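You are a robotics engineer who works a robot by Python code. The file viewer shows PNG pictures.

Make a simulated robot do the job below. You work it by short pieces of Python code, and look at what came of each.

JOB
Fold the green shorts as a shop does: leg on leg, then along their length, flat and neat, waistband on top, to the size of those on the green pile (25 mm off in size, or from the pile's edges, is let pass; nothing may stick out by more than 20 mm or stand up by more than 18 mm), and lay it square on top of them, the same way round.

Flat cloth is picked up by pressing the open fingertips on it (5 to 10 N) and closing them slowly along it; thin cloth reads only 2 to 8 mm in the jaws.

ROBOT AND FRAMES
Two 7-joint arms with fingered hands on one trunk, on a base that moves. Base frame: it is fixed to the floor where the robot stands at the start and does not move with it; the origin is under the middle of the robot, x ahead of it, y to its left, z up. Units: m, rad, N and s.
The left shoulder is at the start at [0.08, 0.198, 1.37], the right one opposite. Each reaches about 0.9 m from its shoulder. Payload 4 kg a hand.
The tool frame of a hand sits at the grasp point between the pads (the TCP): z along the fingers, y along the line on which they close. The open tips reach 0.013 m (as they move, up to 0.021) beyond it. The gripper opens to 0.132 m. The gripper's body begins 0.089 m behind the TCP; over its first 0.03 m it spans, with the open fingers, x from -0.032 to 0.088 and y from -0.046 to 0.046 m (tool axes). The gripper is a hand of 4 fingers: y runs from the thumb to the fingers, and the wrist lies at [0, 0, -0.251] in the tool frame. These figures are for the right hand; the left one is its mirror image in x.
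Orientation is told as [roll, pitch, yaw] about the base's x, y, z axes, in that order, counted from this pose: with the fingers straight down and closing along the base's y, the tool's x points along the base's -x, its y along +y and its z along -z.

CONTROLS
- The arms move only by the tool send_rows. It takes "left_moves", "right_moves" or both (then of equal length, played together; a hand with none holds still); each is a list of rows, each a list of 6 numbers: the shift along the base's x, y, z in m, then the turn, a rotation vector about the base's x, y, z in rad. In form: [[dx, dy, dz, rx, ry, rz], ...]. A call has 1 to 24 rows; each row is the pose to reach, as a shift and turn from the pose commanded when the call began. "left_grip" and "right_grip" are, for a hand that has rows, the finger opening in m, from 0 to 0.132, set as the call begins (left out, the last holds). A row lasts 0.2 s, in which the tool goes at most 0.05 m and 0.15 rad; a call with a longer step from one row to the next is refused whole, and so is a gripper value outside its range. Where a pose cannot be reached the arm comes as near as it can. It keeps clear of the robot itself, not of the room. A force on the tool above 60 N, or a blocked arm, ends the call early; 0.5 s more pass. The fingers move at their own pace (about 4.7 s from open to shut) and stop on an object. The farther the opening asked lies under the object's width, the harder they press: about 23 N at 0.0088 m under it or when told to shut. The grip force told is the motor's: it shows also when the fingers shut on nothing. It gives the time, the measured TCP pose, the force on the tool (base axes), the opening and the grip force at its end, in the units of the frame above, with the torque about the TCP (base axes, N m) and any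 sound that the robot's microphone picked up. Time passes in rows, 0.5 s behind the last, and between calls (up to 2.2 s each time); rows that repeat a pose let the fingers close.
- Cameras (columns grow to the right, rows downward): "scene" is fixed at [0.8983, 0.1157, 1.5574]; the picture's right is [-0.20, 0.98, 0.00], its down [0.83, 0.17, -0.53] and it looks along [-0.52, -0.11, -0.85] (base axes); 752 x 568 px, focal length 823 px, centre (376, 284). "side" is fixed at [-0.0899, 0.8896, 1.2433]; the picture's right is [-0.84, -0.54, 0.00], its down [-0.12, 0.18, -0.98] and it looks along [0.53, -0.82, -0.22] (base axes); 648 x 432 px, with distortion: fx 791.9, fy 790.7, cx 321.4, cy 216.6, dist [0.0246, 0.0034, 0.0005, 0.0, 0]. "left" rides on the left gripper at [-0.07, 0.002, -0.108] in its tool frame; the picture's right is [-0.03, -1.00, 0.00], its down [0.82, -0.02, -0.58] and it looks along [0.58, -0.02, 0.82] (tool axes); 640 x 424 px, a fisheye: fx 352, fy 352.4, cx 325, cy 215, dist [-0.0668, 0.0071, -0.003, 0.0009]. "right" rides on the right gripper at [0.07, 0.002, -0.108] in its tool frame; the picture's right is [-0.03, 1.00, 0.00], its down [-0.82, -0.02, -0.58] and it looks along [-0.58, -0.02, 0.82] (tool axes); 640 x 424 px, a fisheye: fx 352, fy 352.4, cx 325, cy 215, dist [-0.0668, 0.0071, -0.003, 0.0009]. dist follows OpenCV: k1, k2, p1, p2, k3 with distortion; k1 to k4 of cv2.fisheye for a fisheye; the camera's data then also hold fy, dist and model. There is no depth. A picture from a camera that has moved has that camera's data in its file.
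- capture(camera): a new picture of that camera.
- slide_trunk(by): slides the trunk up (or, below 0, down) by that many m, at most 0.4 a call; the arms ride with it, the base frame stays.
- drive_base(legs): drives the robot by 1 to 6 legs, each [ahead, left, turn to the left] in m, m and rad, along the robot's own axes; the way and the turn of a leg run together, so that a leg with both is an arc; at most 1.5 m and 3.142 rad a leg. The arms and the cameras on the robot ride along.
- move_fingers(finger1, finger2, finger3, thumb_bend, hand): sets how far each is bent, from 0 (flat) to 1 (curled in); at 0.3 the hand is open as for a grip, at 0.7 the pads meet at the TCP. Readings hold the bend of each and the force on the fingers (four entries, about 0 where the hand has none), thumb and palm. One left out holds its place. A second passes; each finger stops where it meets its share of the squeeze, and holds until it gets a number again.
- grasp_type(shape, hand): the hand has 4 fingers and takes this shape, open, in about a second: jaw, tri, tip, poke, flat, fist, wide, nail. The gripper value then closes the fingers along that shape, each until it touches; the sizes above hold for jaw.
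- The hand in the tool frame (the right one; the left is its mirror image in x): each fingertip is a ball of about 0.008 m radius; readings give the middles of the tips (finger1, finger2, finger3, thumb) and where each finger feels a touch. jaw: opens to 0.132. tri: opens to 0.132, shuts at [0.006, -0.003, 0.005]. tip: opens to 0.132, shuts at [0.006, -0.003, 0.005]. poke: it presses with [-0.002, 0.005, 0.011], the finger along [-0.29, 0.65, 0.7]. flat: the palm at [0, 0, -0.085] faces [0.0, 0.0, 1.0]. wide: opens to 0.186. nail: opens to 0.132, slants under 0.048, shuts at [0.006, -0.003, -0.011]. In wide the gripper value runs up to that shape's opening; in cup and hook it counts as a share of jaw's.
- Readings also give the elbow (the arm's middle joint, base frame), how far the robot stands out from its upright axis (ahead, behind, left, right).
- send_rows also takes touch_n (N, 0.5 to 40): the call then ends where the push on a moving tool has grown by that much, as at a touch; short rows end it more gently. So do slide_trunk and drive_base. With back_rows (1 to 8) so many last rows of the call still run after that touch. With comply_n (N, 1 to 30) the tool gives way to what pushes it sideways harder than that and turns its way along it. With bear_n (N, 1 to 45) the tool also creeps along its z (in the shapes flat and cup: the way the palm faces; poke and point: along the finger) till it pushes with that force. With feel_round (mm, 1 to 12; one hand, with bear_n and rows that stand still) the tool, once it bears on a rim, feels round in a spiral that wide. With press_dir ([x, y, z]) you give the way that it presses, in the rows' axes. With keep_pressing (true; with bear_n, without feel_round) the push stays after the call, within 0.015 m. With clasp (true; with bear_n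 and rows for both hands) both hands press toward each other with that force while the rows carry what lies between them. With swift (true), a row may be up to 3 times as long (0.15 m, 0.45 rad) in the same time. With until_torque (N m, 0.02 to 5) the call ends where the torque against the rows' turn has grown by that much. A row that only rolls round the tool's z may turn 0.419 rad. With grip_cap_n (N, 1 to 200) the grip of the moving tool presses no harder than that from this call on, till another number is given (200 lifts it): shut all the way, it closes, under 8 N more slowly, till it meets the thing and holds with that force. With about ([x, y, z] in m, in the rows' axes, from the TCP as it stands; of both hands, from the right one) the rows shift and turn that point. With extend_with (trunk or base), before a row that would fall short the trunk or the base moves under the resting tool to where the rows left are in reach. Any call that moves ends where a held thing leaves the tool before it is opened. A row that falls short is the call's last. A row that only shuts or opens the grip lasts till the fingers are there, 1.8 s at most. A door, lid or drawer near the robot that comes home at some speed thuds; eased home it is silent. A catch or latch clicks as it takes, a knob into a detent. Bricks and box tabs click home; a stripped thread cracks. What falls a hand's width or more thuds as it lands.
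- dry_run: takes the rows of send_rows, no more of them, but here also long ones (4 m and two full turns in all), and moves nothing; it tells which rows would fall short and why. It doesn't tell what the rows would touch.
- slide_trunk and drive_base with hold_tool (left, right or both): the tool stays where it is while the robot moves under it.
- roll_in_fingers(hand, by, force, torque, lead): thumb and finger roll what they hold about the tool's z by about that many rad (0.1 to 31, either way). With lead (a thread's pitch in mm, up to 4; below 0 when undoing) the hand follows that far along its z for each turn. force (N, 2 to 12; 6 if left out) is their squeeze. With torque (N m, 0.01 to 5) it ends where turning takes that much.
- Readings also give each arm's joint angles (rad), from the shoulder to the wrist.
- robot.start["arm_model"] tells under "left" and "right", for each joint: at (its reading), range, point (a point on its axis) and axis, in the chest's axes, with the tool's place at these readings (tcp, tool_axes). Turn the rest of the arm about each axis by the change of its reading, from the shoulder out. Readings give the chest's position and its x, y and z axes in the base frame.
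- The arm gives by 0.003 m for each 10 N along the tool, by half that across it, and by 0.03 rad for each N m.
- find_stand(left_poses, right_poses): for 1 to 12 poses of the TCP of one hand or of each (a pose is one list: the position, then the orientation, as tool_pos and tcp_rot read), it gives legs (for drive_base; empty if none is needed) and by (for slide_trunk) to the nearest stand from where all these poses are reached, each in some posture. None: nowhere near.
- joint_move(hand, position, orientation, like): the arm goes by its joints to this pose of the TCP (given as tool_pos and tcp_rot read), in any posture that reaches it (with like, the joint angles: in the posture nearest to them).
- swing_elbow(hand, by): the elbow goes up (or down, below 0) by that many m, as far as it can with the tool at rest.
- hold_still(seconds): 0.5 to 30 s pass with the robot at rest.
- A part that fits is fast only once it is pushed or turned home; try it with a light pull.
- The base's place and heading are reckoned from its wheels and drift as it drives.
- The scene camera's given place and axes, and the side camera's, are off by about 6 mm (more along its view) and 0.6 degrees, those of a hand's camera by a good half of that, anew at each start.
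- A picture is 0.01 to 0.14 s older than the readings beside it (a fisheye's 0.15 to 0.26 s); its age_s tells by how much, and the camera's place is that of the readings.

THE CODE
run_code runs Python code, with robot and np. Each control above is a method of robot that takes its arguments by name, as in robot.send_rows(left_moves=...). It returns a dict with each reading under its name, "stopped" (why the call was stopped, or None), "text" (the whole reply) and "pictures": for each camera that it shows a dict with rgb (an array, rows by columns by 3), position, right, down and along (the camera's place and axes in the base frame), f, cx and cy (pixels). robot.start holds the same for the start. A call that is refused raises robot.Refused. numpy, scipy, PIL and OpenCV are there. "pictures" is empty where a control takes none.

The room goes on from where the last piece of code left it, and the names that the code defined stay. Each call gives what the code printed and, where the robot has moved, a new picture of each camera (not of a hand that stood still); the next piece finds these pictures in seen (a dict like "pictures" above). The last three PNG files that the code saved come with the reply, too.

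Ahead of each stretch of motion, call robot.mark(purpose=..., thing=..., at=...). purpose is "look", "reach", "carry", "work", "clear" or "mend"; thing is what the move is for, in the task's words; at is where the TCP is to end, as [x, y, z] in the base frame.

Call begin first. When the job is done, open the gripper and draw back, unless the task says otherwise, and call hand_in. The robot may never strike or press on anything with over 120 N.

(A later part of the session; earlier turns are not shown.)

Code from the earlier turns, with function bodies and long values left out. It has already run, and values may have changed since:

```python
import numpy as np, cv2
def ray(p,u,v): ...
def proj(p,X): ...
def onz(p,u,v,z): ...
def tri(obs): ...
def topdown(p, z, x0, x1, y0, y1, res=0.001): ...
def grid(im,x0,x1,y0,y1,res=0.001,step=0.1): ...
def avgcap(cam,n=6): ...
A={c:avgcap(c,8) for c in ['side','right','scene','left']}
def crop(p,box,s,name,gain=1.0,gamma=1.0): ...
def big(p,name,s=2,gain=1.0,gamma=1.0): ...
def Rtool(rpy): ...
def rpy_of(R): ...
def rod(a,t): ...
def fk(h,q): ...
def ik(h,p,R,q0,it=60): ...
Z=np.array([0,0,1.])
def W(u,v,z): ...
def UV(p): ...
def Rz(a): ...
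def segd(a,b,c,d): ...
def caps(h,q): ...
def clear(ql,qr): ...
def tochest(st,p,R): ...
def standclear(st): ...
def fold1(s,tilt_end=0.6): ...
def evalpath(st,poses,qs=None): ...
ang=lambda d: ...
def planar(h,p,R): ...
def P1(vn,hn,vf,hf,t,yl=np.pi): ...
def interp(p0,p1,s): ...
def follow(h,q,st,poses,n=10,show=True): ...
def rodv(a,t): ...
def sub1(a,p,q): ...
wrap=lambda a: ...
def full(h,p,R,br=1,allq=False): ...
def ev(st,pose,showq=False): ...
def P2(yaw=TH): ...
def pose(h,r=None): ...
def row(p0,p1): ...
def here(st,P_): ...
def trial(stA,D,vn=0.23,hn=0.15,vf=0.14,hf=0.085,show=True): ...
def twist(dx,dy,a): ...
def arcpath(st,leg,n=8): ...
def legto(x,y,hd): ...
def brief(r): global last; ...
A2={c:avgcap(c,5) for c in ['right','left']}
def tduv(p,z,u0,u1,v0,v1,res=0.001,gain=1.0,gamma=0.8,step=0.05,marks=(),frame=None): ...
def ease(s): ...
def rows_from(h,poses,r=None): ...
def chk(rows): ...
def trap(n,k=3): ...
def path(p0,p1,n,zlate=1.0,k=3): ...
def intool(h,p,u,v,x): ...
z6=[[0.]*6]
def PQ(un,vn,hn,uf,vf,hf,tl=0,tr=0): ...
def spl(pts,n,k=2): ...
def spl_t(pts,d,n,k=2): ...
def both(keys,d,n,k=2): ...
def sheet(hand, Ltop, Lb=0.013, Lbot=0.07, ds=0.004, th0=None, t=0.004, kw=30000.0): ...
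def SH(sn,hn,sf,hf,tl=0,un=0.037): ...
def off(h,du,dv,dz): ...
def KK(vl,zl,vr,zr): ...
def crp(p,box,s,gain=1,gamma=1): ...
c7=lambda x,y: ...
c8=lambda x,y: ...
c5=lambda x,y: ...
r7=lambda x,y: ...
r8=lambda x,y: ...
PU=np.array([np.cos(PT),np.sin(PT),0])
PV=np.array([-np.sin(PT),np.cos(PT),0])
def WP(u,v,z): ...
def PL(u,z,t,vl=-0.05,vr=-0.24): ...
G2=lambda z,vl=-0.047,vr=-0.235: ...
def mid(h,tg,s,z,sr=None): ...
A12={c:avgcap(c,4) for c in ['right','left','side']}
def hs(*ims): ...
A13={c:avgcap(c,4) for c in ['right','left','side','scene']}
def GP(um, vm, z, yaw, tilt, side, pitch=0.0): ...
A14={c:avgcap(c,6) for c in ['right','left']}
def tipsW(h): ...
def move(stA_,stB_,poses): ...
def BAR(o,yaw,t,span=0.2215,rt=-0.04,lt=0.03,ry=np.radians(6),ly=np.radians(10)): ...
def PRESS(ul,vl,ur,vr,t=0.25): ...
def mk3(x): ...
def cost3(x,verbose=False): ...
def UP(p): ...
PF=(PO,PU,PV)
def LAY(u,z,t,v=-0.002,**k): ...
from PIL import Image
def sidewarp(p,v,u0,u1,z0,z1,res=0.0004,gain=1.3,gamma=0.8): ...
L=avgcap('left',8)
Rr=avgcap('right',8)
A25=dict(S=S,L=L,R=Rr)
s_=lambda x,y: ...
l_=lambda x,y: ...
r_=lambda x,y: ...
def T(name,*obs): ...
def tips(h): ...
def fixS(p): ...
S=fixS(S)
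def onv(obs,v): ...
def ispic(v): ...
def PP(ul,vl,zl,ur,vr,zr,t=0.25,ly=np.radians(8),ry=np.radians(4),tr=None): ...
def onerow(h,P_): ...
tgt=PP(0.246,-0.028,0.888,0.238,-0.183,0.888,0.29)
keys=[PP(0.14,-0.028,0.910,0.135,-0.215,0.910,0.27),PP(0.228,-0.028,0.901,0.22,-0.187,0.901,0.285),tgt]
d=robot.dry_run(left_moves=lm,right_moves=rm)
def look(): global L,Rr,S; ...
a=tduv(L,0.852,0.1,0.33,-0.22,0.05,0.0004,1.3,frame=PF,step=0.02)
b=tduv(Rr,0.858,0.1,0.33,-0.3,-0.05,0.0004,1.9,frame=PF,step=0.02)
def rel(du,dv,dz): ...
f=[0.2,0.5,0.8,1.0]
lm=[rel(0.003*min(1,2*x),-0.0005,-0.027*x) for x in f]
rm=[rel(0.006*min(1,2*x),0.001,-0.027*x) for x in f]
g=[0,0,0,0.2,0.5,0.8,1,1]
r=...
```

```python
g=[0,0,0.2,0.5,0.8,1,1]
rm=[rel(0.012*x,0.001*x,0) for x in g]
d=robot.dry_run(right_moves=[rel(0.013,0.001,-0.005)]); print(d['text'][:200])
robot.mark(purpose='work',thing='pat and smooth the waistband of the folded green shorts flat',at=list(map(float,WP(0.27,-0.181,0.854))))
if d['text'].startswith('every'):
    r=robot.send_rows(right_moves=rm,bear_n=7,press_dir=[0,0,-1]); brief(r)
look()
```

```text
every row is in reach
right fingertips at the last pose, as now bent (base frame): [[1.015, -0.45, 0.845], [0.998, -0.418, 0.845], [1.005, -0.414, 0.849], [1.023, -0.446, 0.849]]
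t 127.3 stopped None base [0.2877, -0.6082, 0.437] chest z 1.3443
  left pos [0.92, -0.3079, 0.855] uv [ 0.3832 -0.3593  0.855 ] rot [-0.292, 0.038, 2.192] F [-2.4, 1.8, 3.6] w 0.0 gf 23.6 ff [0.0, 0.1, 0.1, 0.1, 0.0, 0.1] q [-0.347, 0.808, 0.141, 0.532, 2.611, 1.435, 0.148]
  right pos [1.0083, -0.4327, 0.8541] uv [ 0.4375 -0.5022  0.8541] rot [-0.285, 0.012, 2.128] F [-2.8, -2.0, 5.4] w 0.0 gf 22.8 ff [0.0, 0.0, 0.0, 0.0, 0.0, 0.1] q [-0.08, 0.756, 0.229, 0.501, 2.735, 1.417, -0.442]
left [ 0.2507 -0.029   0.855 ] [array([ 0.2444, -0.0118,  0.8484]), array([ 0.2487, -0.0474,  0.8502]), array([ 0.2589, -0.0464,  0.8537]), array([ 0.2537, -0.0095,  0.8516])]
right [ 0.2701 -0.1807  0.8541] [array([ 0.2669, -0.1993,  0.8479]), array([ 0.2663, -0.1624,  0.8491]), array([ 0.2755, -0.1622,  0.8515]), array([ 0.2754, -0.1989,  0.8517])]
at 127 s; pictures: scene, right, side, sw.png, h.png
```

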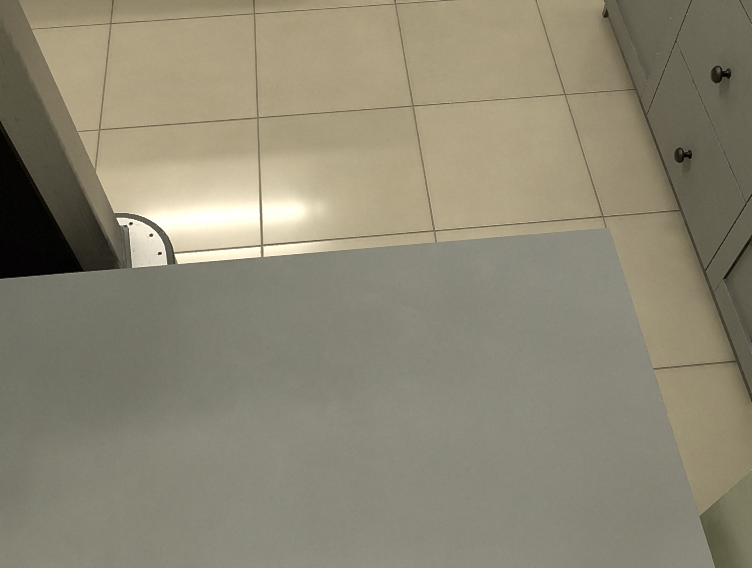

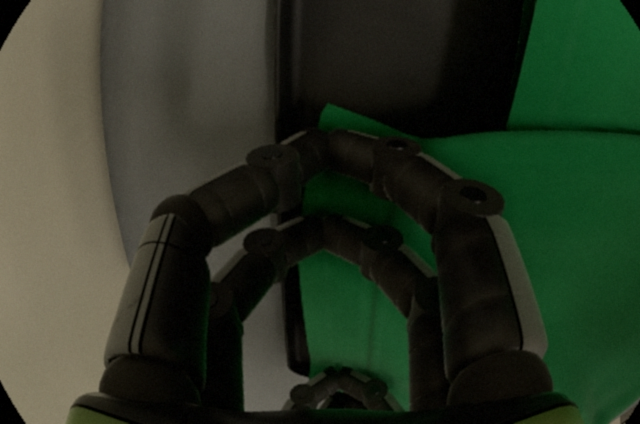

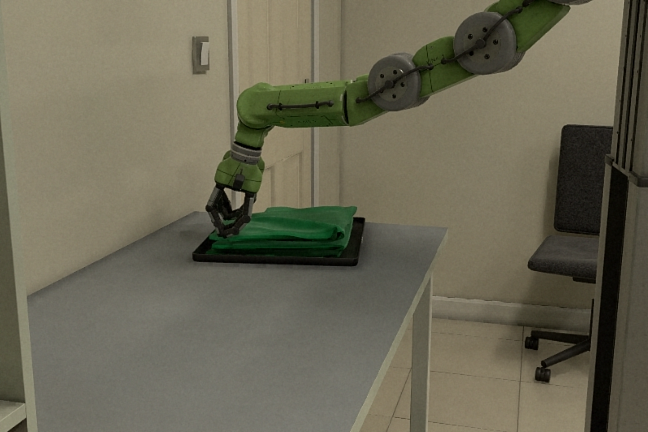

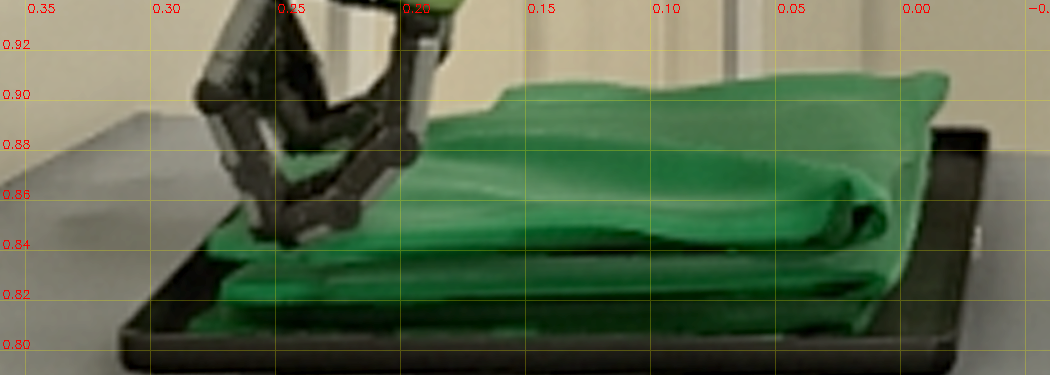

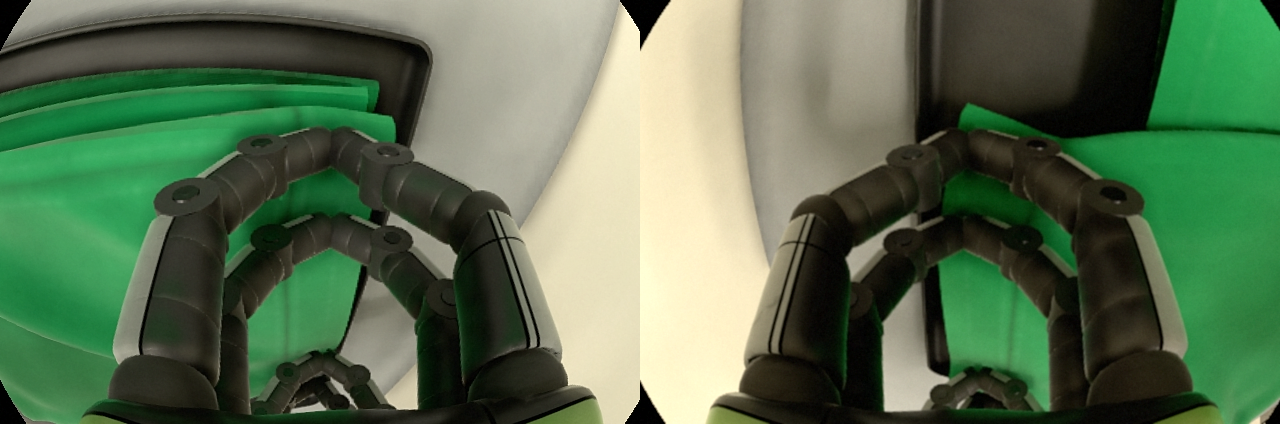

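```python
keys=[PP(0.248,-0.029,0.875,0.267,-0.181,0.875,0.29),PP(0.215,-0.03,0.908,0.225,-0.192,0.908,0.27),PP(0.12,-0.035,0.922,0.11,-0.225,0.922,0.2)]
lm,rm=both(keys,[0,0.22,0.52,1],10,2)
d=robot.dry_run(left_moves=lm,right_moves=rm); print(d['text'][:100])
robot.mark(purpose='reach',thing='fold of the green shorts, to pat it flat',at=list(map(float,keys[-1][0][0])))
if d['text'].startswith('every'):
    r=robot.send_rows(left_moves=lm,right_moves=rm); brief(r)
look()
```

```text
steps (np.float64(0.0267), np.float64(0.0199)) (np.float64(0.0333), np.float64(0.0199))
every row is in reach
left fingertips at the last pose, as now bent (base frame): [[0.792, -0.363, 0
t 129.9 stopped None base [0.2878, -0.6082, 0.437] chest z 1.3442
  left pos [0.8055, -0.3746, 0.9186] uv [ 0.2557 -0.3952  0.9186] rot [-0.195, 0.03, 2.201] F [-0.2, 0.7, -4.1] w 0.0006 gf 3.1 ff [0.1, 0.0, 0.1, 0.1, 0.2, 0.0] q [-0.443, 0.169, 0.719, 1.014, 2.307, 2.138, -0.127]
  right pos [0.8884, -0.5476, 0.919] uv [ 0.2926 -0.5835  0.919 ] rot [-0.199, 0.017, 2.129] F [1.4, 2.6, -1.4] w 0.0006 gf 2.4 ff [0.0, 0.0, 0.0, 0.0, 0.1, 0.1] q [0.007, -0.08, 0.939, 1.066, 2.41, 2.138, -0.864]
left [ 0.1183 -0.0341  0.9186] [array([ 0.1099, -0.0177,  0.9117]), array([ 0.1144, -0.0531,  0.9136]), array([ 0.1286, -0.0506,  0.9164]), array([ 0.1226, -0.0152,  0.9151])]
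right [ 0.1103 -0.2258  0.919 ] [array([ 0.1058, -0.244 ,  0.9118]), array([ 0.1039, -0.2082,  0.9135]), array([ 0.1165, -0.2072,  0.9154]), array([ 0.1182, -0.2434,  0.9164])]
at 130 s; pictures: scene, right, left, side, sw.png, h.png
```

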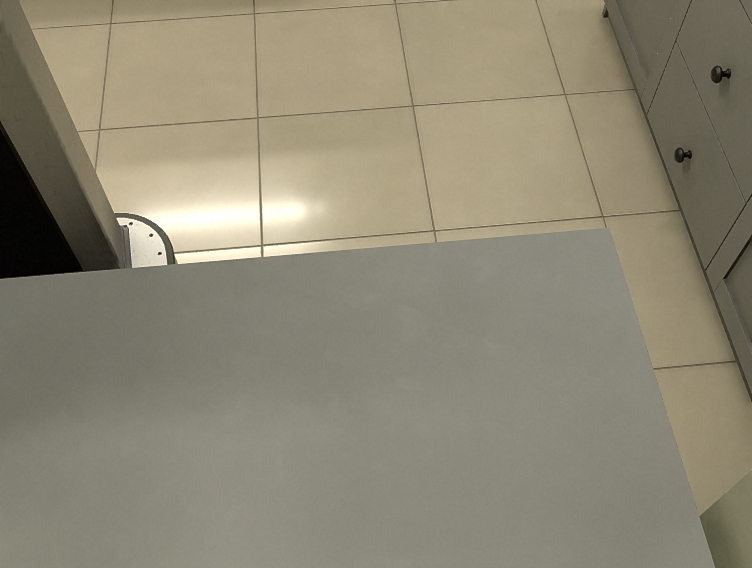

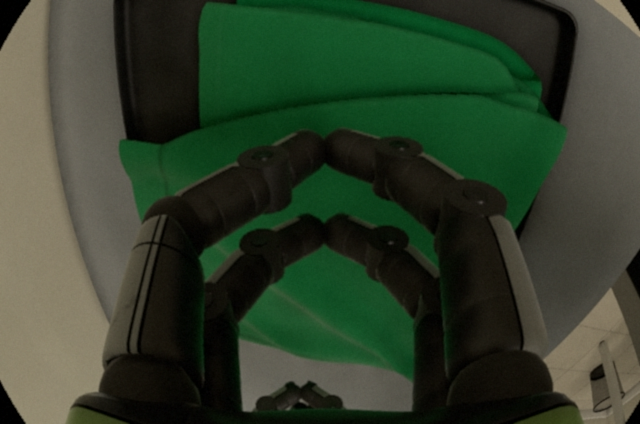

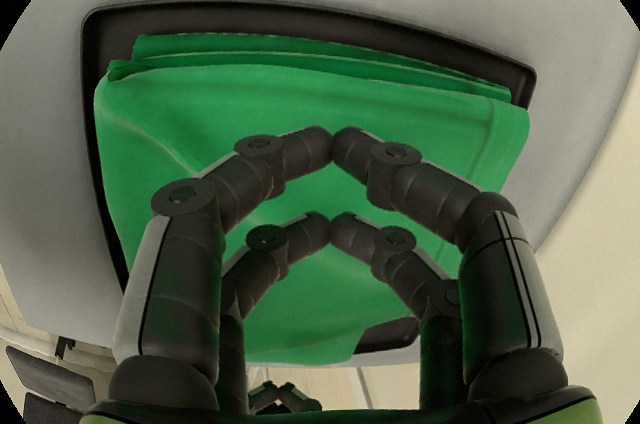

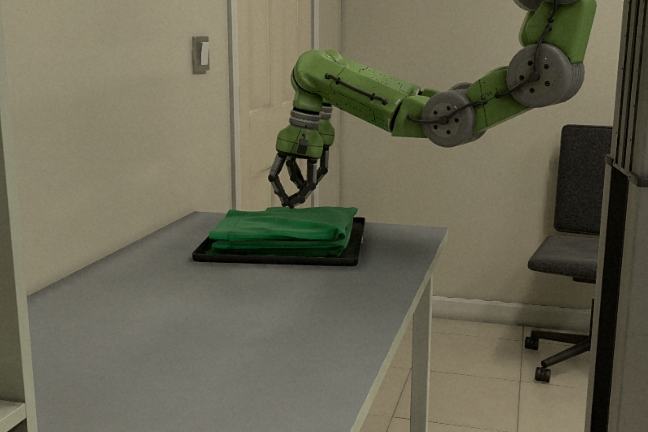

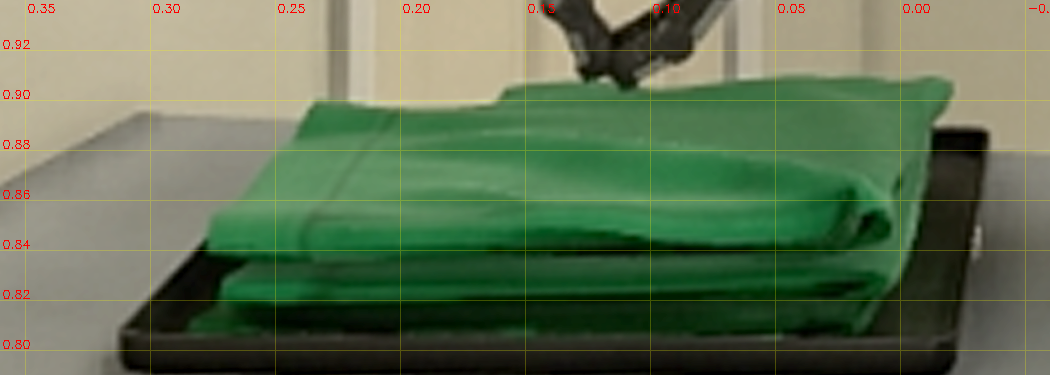

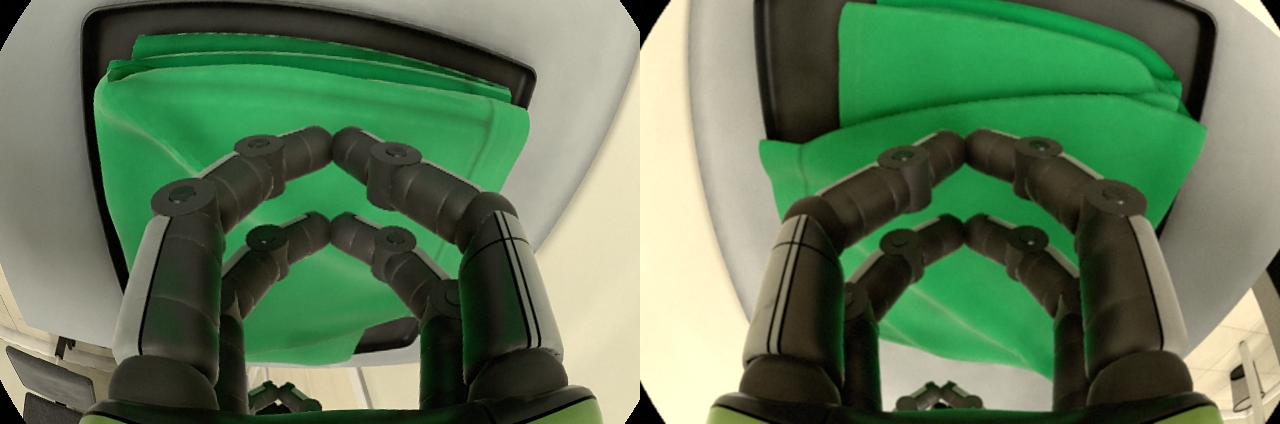

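```python
A27=dict(S=S,L=L,R=Rr)
crop(S,(190,195,370,270),7,'s.png',1.4,0.9)
a=tduv(L,0.855,-0.04,0.31,-0.2,0.05,0.0005,1.3,frame=PF)
b=tduv(Rr,0.852,-0.04,0.31,-0.33,-0.02,0.0005,1.9,frame=PF)
Image.fromarray(np.hstack([a,b])).save('td.png')
crop(Rr,(440,20,600,200),5,'r.png',2.2)
```

```text
at 130 s; pictures: s.png, td.png, r.png
```

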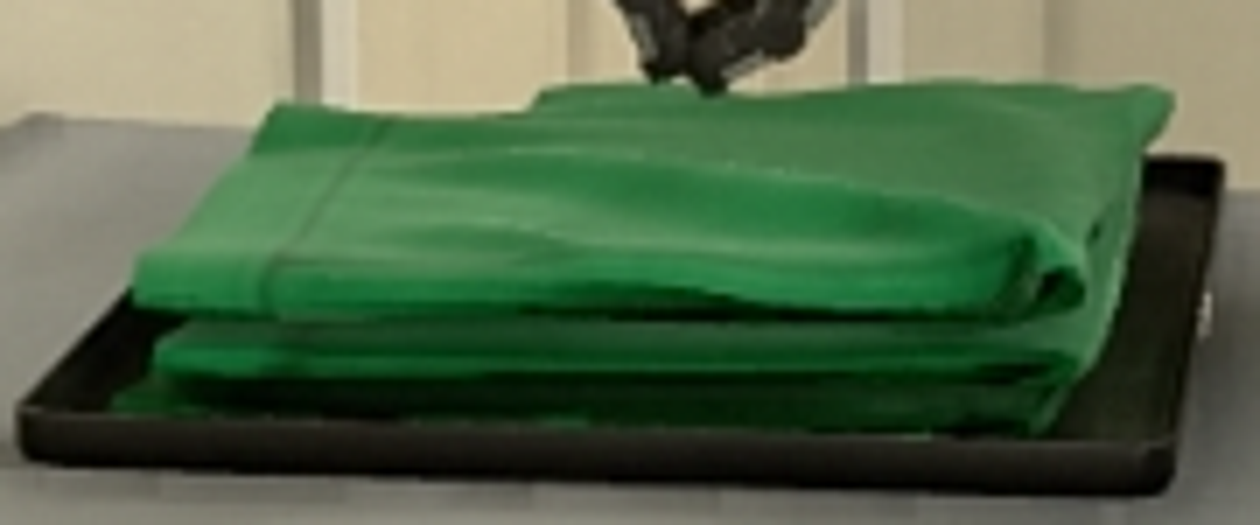

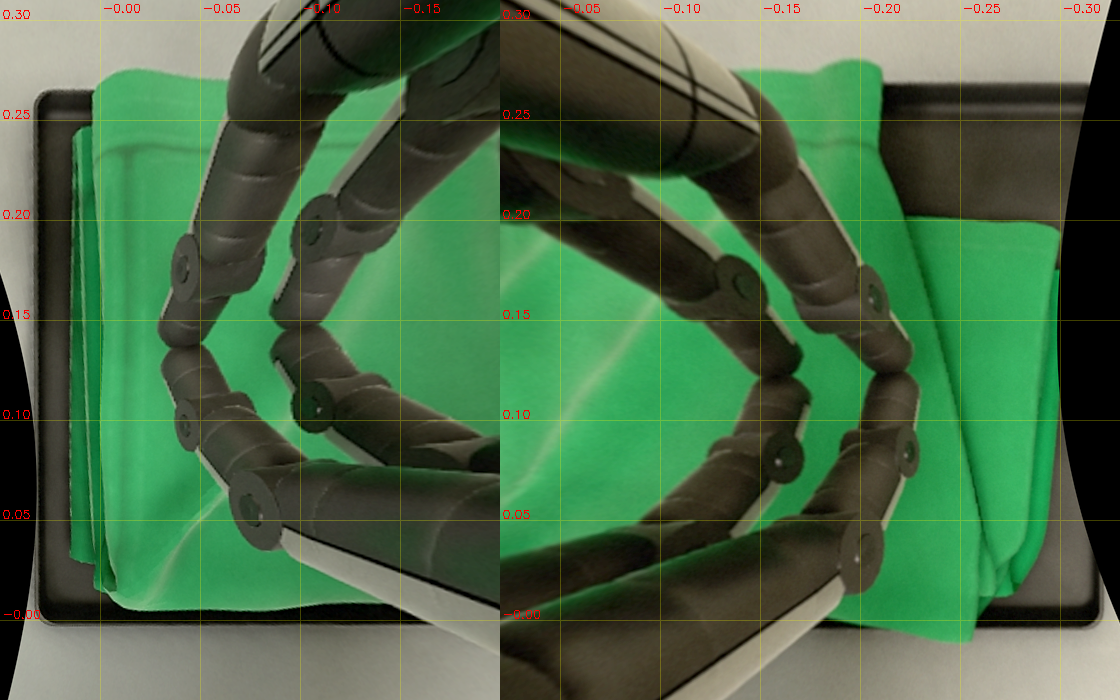

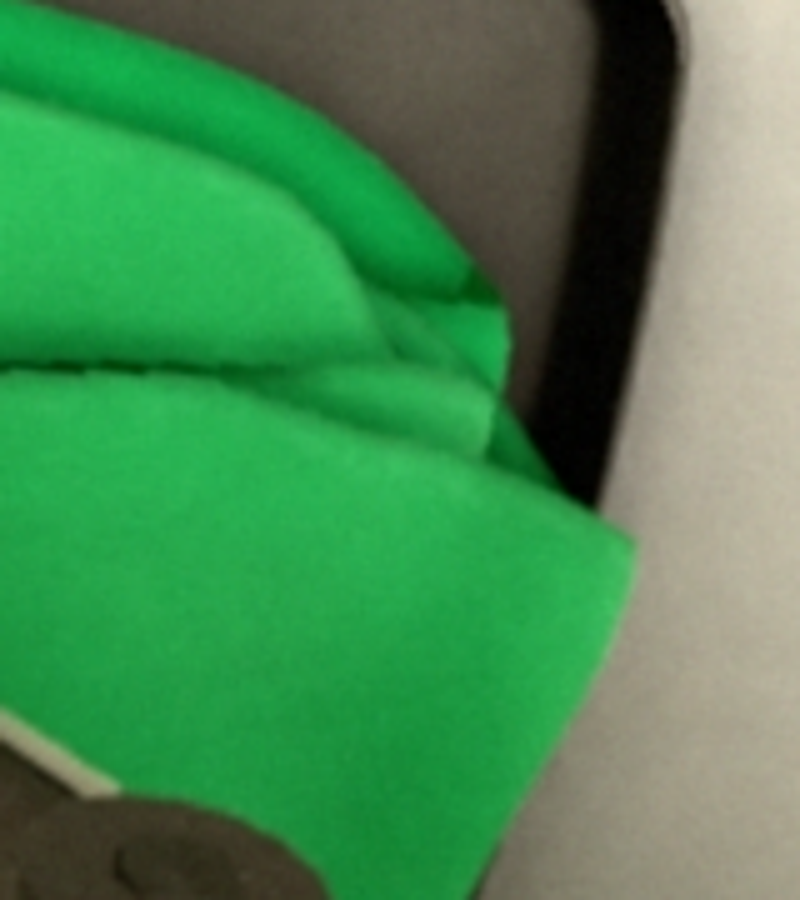

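```python
ims=[]
ims.append(tduv(A12['right'],0.803,0.3,0.55,-0.32,0.08,0.0006,2.0))
ims.append(tduv(A13['right'],0.803,0.3,0.55,-0.32,0.08,0.0006,2.0))
ims2=[tduv(A2['right'],0.802,0.3,0.55,-0.32,0.08,0.0006,2.0),tduv(A14['right'],0.805,0.3,0.55,-0.32,0.08,0.0006,2.0)]
Image.fromarray(np.vstack([np.hstack(ims),np.hstack(ims2)])).save('td.png')
a=tduv(A['right'],0.802,-0.05,0.55,-0.36,0.36,0.0012,2.0); b=tduv(A2['right'],0.802,-0.05,0.55,-0.36,0.36,0.0012,2.0)
Image.fromarray(np.hstack([a,b])).save('td2.png')
```

```text
at 130 s; pictures: td.png, td2.png
```

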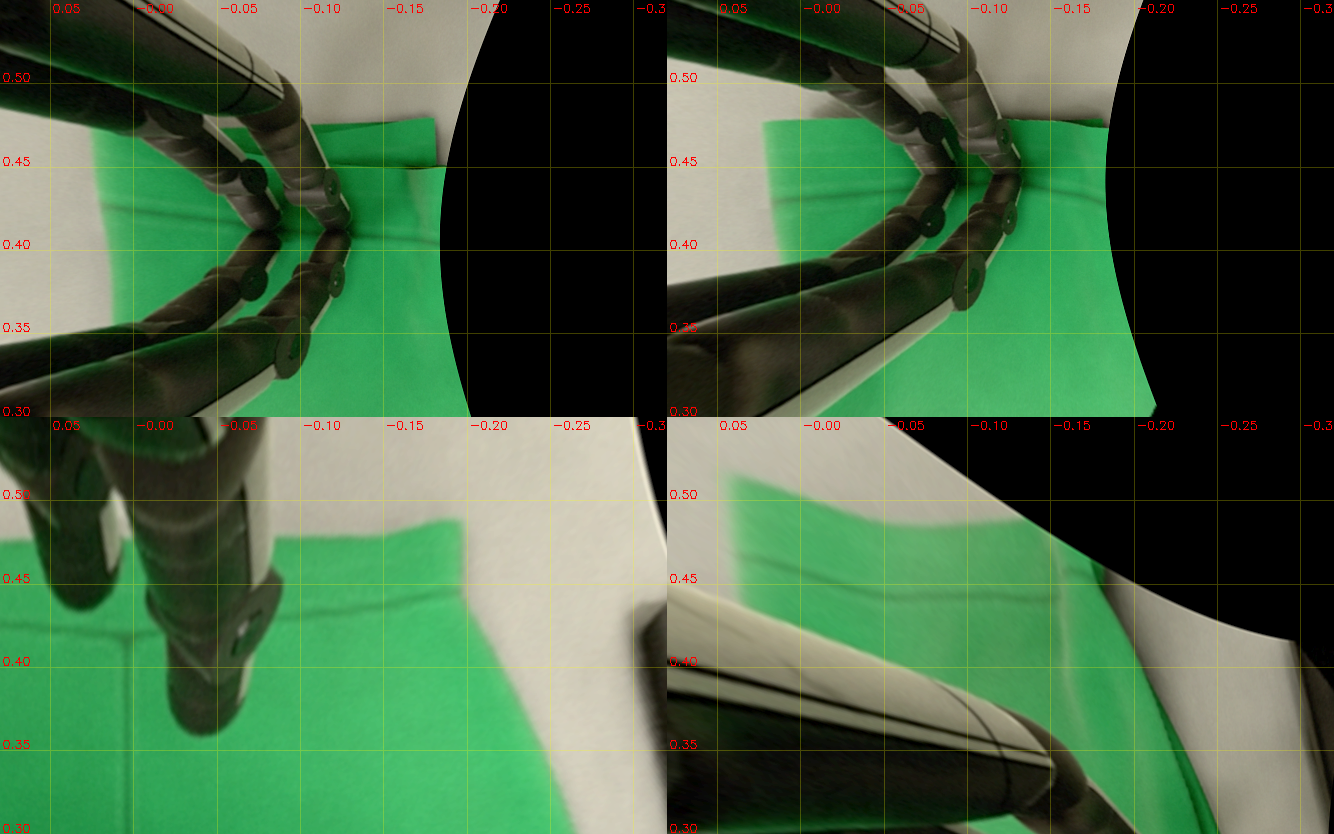

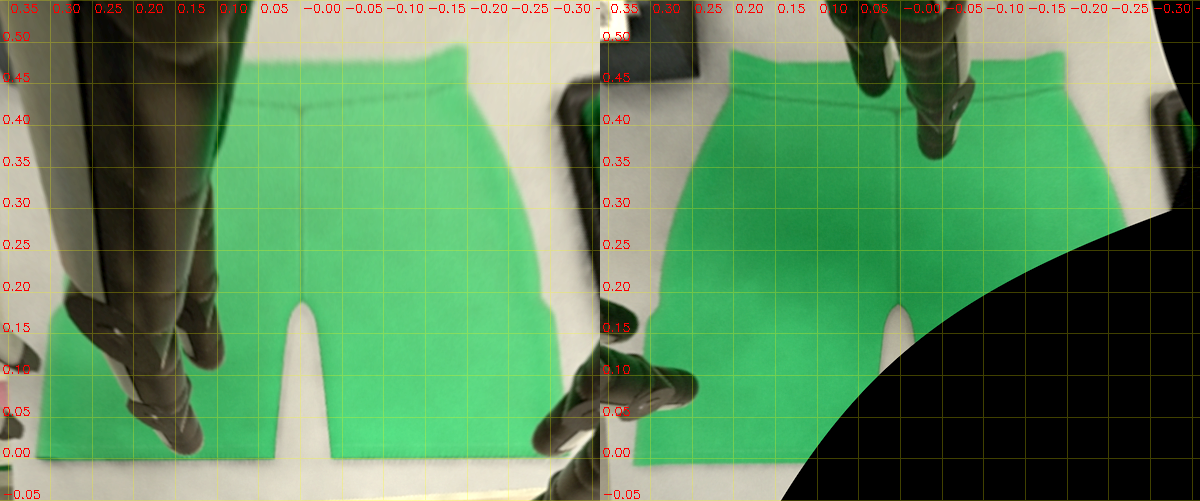

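```python
def one(h,keys,d,n,k=2):
    rows=rows_from(h,spl_t([pose(h)]+keys,d,n,k)); print('steps',chk(rows)); return rows
PL=lambda u,v,z,t=0.27:PP(u,v,z,0,0,0,t)[0]
PR=lambda u,v,z,t=0.2:PP(0,0,0,u,v,z,t)[1]
keys=[PL(0.19,-0.04,0.905,0.24),PL(0.232,-0.044,0.882,0.27),PL(0.238,-0.044,0.860,0.27)]
lm=one('left',keys,[0,0.45,0.78,1],8,2)
d=robot.dry_run(left_moves=lm); print(d['text'][:100])
if d['text'].startswith('every'):
    robot.mark(purpose='mend',thing='top layer of the folded green shorts: smooth out the ridge toward the centre fold',at=list(map(float,WP(0.238,-0.025,0.855))))
    r=robot.send_rows(left_moves=lm); brief(r)
    g=[0,0,0,0.12,0.35,0.6,0.85,1,1]
    r=robot.send_rows(left_moves=[rel(0.002*x,0.019*x,0) for x in g],bear_n=5,press_dir=[0,0,-1]); brief(r)
look()
```

```text
steps (np.float64(0.0272), np.float64(0.019))
every row is in reach
left fingertips at the last pose, as now bent (base frame): [[0.902, -0.316, 0
t 131.9 stopped None base [0.2877, -0.6082, 0.437] chest z 1.3442
  left pos [0.9163, -0.3272, 0.8599] uv [ 0.3748 -0.3771  0.8599] rot [-0.265, 0.037, 2.194] F [-0.3, 1.2, -2.6] w 0.0 gf 22.3 ff [0.0, 0.0, 0.1, 0.0, 0.1, 0.1] q [-0.375, 0.782, 0.171, 0.564, 2.588, 1.51, 0.141]
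  right pos [0.8883, -0.5476, 0.9189] uv [ 0.2925 -0.5834  0.9189] rot [-0.197, 0.017, 2.129] F [1.3, 2.2, -0.6] w 0.0 gf 3.1 ff [0.0, 0.1, 0.1, 0.0, 0.0, 0.1] q [0.005, -0.08, 0.941, 1.066, 2.407, 2.14, -0.864]
t 134.3 stopped None base [0.2878, -0.6082, 0.437] chest z 1.3442
  left pos [0.9113, -0.3112, 0.8553] uv [ 0.374  -0.3603  0.8553] rot [-0.269, 0.038, 2.192] F [0.0, -4.4, 4.3] w 0.0 gf 22.5 ff [0.0, 0.0, 0.1, 0.0, 0.0, 0.0] q [-0.346, 0.757, 0.178, 0.579, 2.599, 1.501, 0.115]
  right pos [0.8883, -0.548, 0.919] uv [ 0.2924 -0.5838  0.919 ] rot [-0.197, 0.017, 2.129] F [0.6, 2.0, -0.2] w 0.0 gf 3.2 ff [0.0, 0.0, 0.0, 0.0, 0.0, 0.0] q [0.005, -0.079, 0.939, 1.065, 2.409, 2.138, -0.864]
left [ 0.2415 -0.0278  0.8553] [array([ 0.2347, -0.0102,  0.8498]), array([ 0.2402, -0.0468,  0.8506]), array([ 0.2492, -0.0447,  0.8536]), array([ 0.2426, -0.009 ,  0.8523])]
right [ 0.11   -0.2261  0.919 ] [array([ 0.1049, -0.2447,  0.914 ]), array([ 0.1041, -0.2086,  0.9129]), array([ 0.1157, -0.2083,  0.9153]), array([ 0.1182, -0.2442,  0.9167])]
at 134 s; pictures: scene, left, side, sw.png, h.png
```

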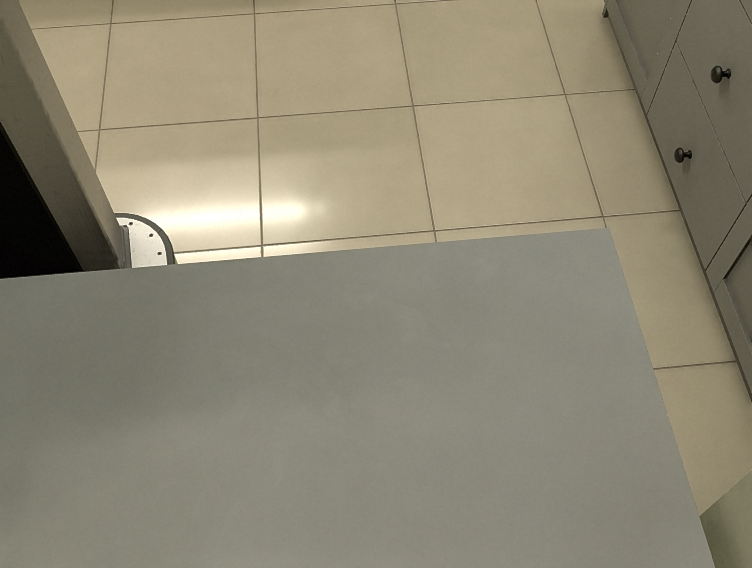

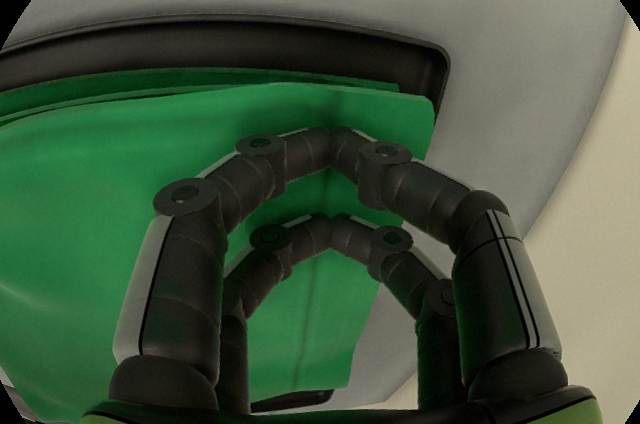

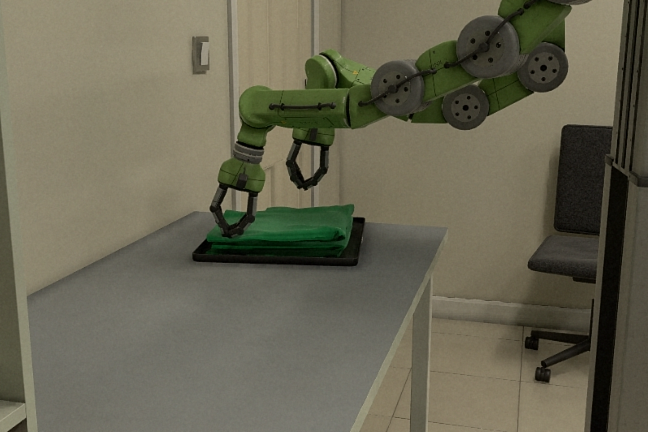

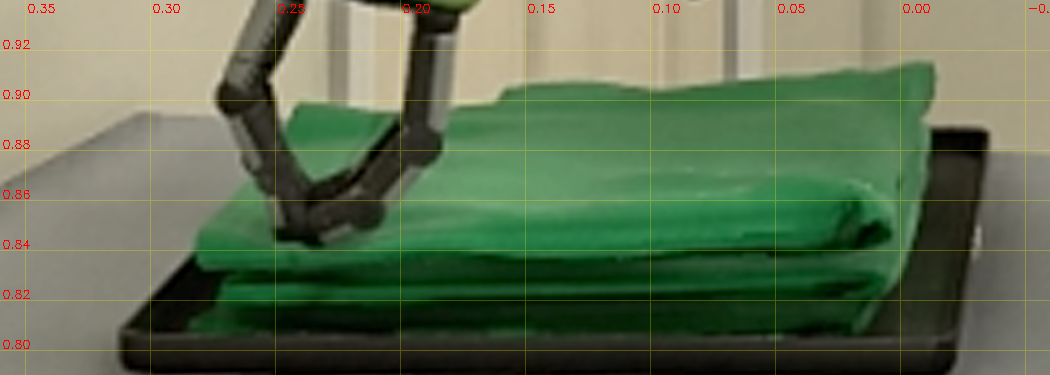

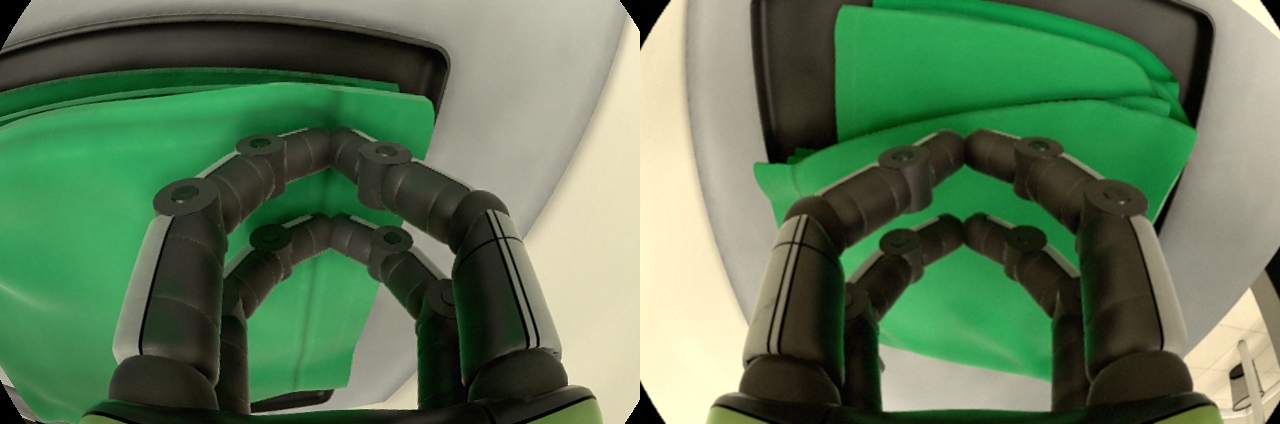

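```python
A28=dict(S=S,L=L,R=Rr)
crop(S,(190,195,370,270),7,'s.png',1.4,0.9)
a=tduv(L,0.845,0.0,0.32,-0.2,0.05,0.0005,1.3,frame=PF,step=0.02)
b=tduv(Rr,0.852,-0.02,0.30,-0.33,-0.02,0.0005,1.9,frame=PF,step=0.02)
Image.fromarray(np.hstack([a[:640],b[:640]])).save('td.png')
crop(Rr,(90,0,600,240),3,'r.png',2.2)
```

```text
at 134 s; pictures: s.png, td.png, r.png
```

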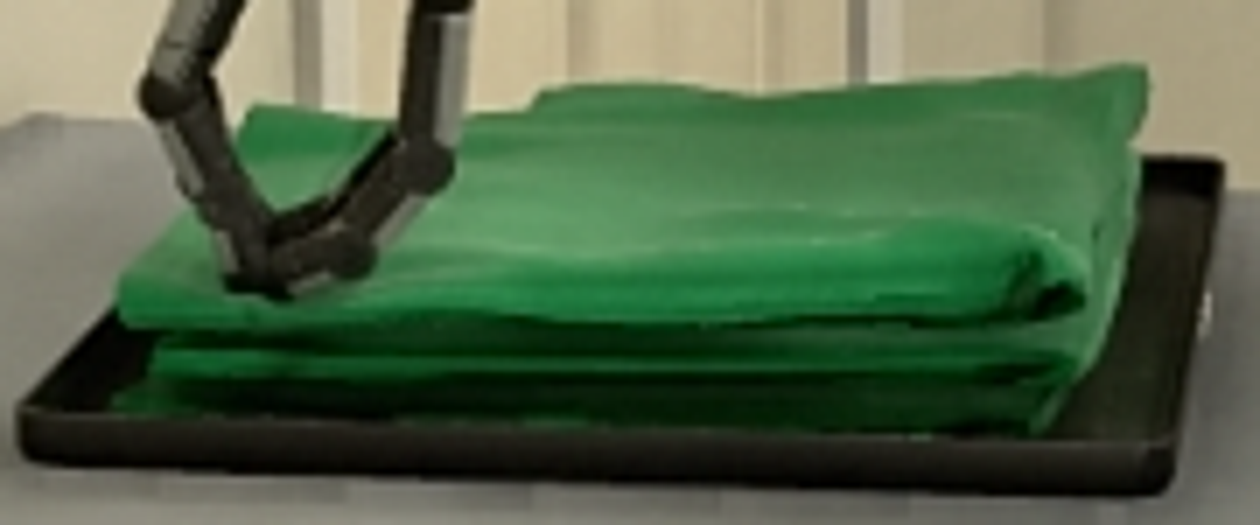

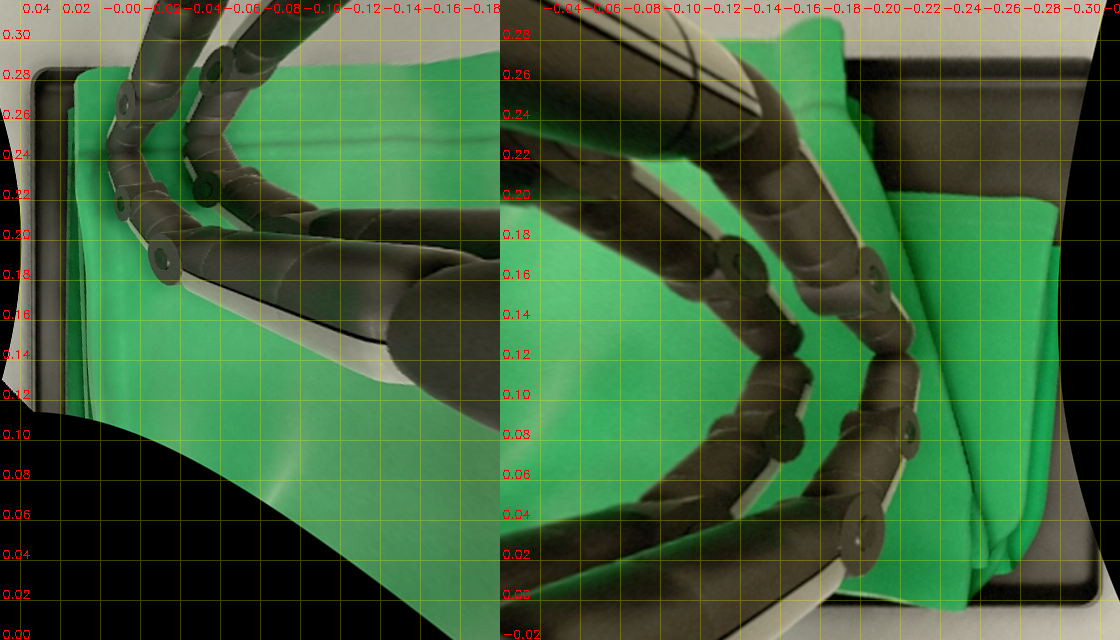

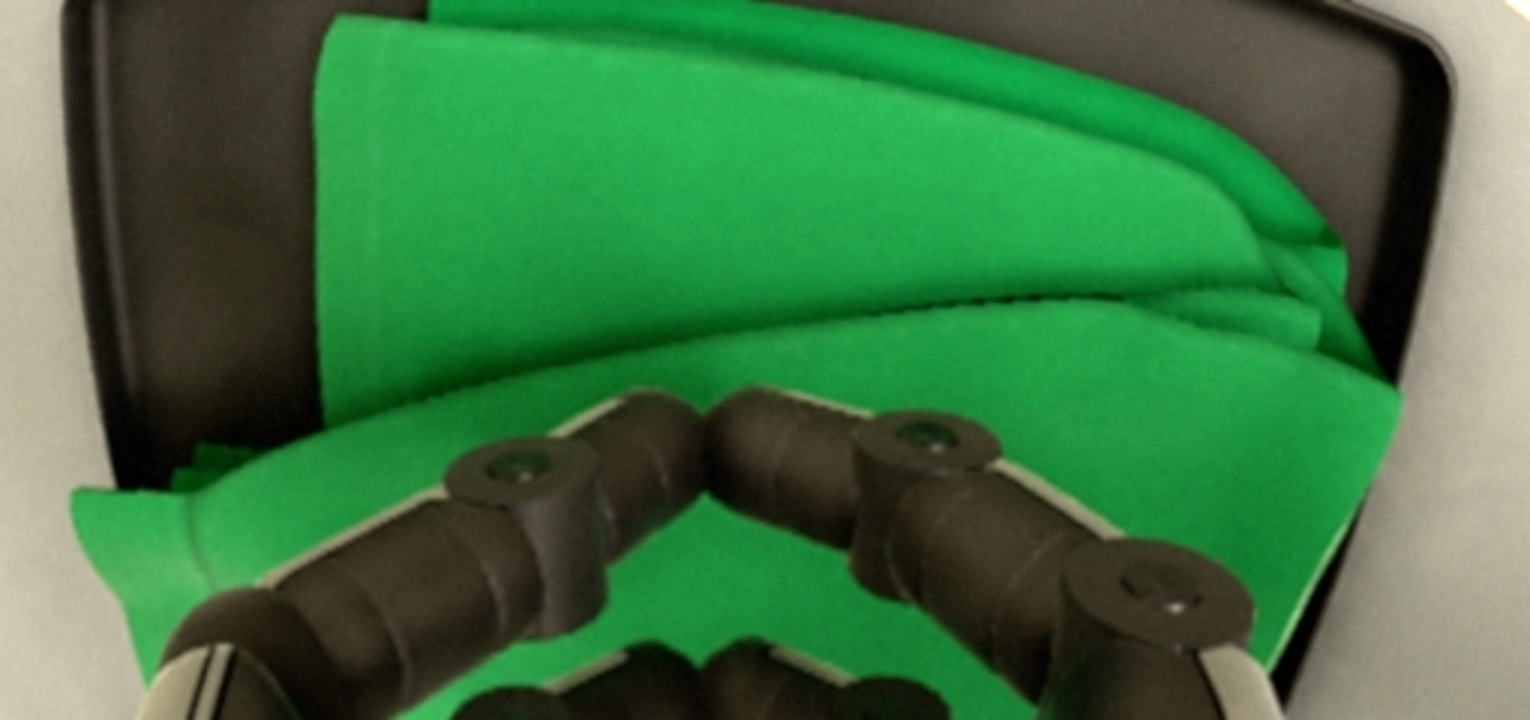

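```python
keys=[[PL(0.238,-0.028,0.874,0.27),PR(0.09,-0.227,0.917,0.2)],
      [PL(0.20,-0.026,0.893,0.24),PR(0.04,-0.23,0.903,0.17)],
      [PL(0.158,-0.024,0.882,0.2),PR(0.015,-0.231,0.885,0.15)],
      [PL(0.152,-0.024,0.863,0.2),PR(0.012,-0.231,0.863,0.15)]]
lm,rm=both(keys,[0,0.2,0.48,0.76,1],11,2)
d=robot.dry_run(left_moves=lm,right_moves=rm); print(d['text'][:100])
if d['text'].startswith('every'):
    robot.mark(purpose='work',thing='pat the folds of the green shorts flat',at=list(map(float,WP(0.152,-0.024,0.857))))
    r=robot.send_rows(left_moves=lm,right_moves=rm); brief(r)
    r=robot.send_rows(left_moves=z6*5,right_moves=z6*5,bear_n=7,press_dir=[0,0,-1]); brief(r)
look()
```

```text
steps (np.float64(0.0203), np.float64(0.0201)) (np.float64(0.0223), np.float64(0.0153))
every row is in reach
left fingertips at the last pose, as now bent (base frame): [[0.814, -0.337, 0
t 137.0 stopped None base [0.2878, -0.6082, 0.437] chest z 1.3442
  left pos [0.8277, -0.3481, 0.8592] uv [ 0.2838 -0.3751  0.8592] rot [-0.194, 0.028, 2.199] F [-1.7, -0.9, -1.9] w 0.0 gf 22.9 ff [0.0, 0.0, 0.1, 0.0, 0.0, 0.0] q [-0.389, 0.316, 0.496, 0.913, 2.461, 1.878, -0.024]
  right pos [0.8031, -0.5982, 0.8635] uv [ 0.1974 -0.6111  0.8635] rot [-0.155, 0.014, 2.131] F [-0.1, -0.1, -0.4] w 0.0 gf 22.5 ff [0.1, 0.0, 0.0, 0.0, 0.0, 0.1] q [0.033, -0.426, 0.949, 1.325, 2.442, 2.087, -0.86]
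t 138.3 stopped None base [0.2877, -0.6082, 0.437] chest z 1.3443
  left pos [0.8282, -0.3482, 0.8546] uv [ 0.2843 -0.3753  0.8546] rot [-0.197, 0.033, 2.197] F [-2.4, 0.8, 7.6] w 0.0 gf 22.7 ff [0.1, 0.0, 0.0, 0.0, 0.1, 0.1] q [-0.387, 0.325, 0.478, 0.906, 2.477, 1.85, -0.012]
  right pos [0.803, -0.598, 0.8521] uv [ 0.1973 -0.6109  0.8521] rot [-0.159, 0.014, 2.131] F [1.6, -0.3, 3.4] w 0.0 gf 23.0 ff [0.0, 0.0, 0.1, 0.1, 0.1, 0.1] q [0.033, -0.412, 0.913, 1.316, 2.468, 2.04, -0.836]
left [ 0.1508 -0.0215  0.8546] [array([ 0.1436, -0.0039,  0.8495]), array([ 0.1505, -0.0397,  0.8514]), array([ 0.1586, -0.0388,  0.8535]), array([ 0.1522, -0.0032,  0.8504])]
right [ 0.0112 -0.2302  0.8521] [array([ 0.0076, -0.2484,  0.8477]), array([ 0.0064, -0.2124,  0.8473]), array([ 0.0156, -0.2115,  0.8484]), array([ 0.0166, -0.249 ,  0.8482])]
at 138 s; pictures: scene, right, left, side, sw.png, h.png
```

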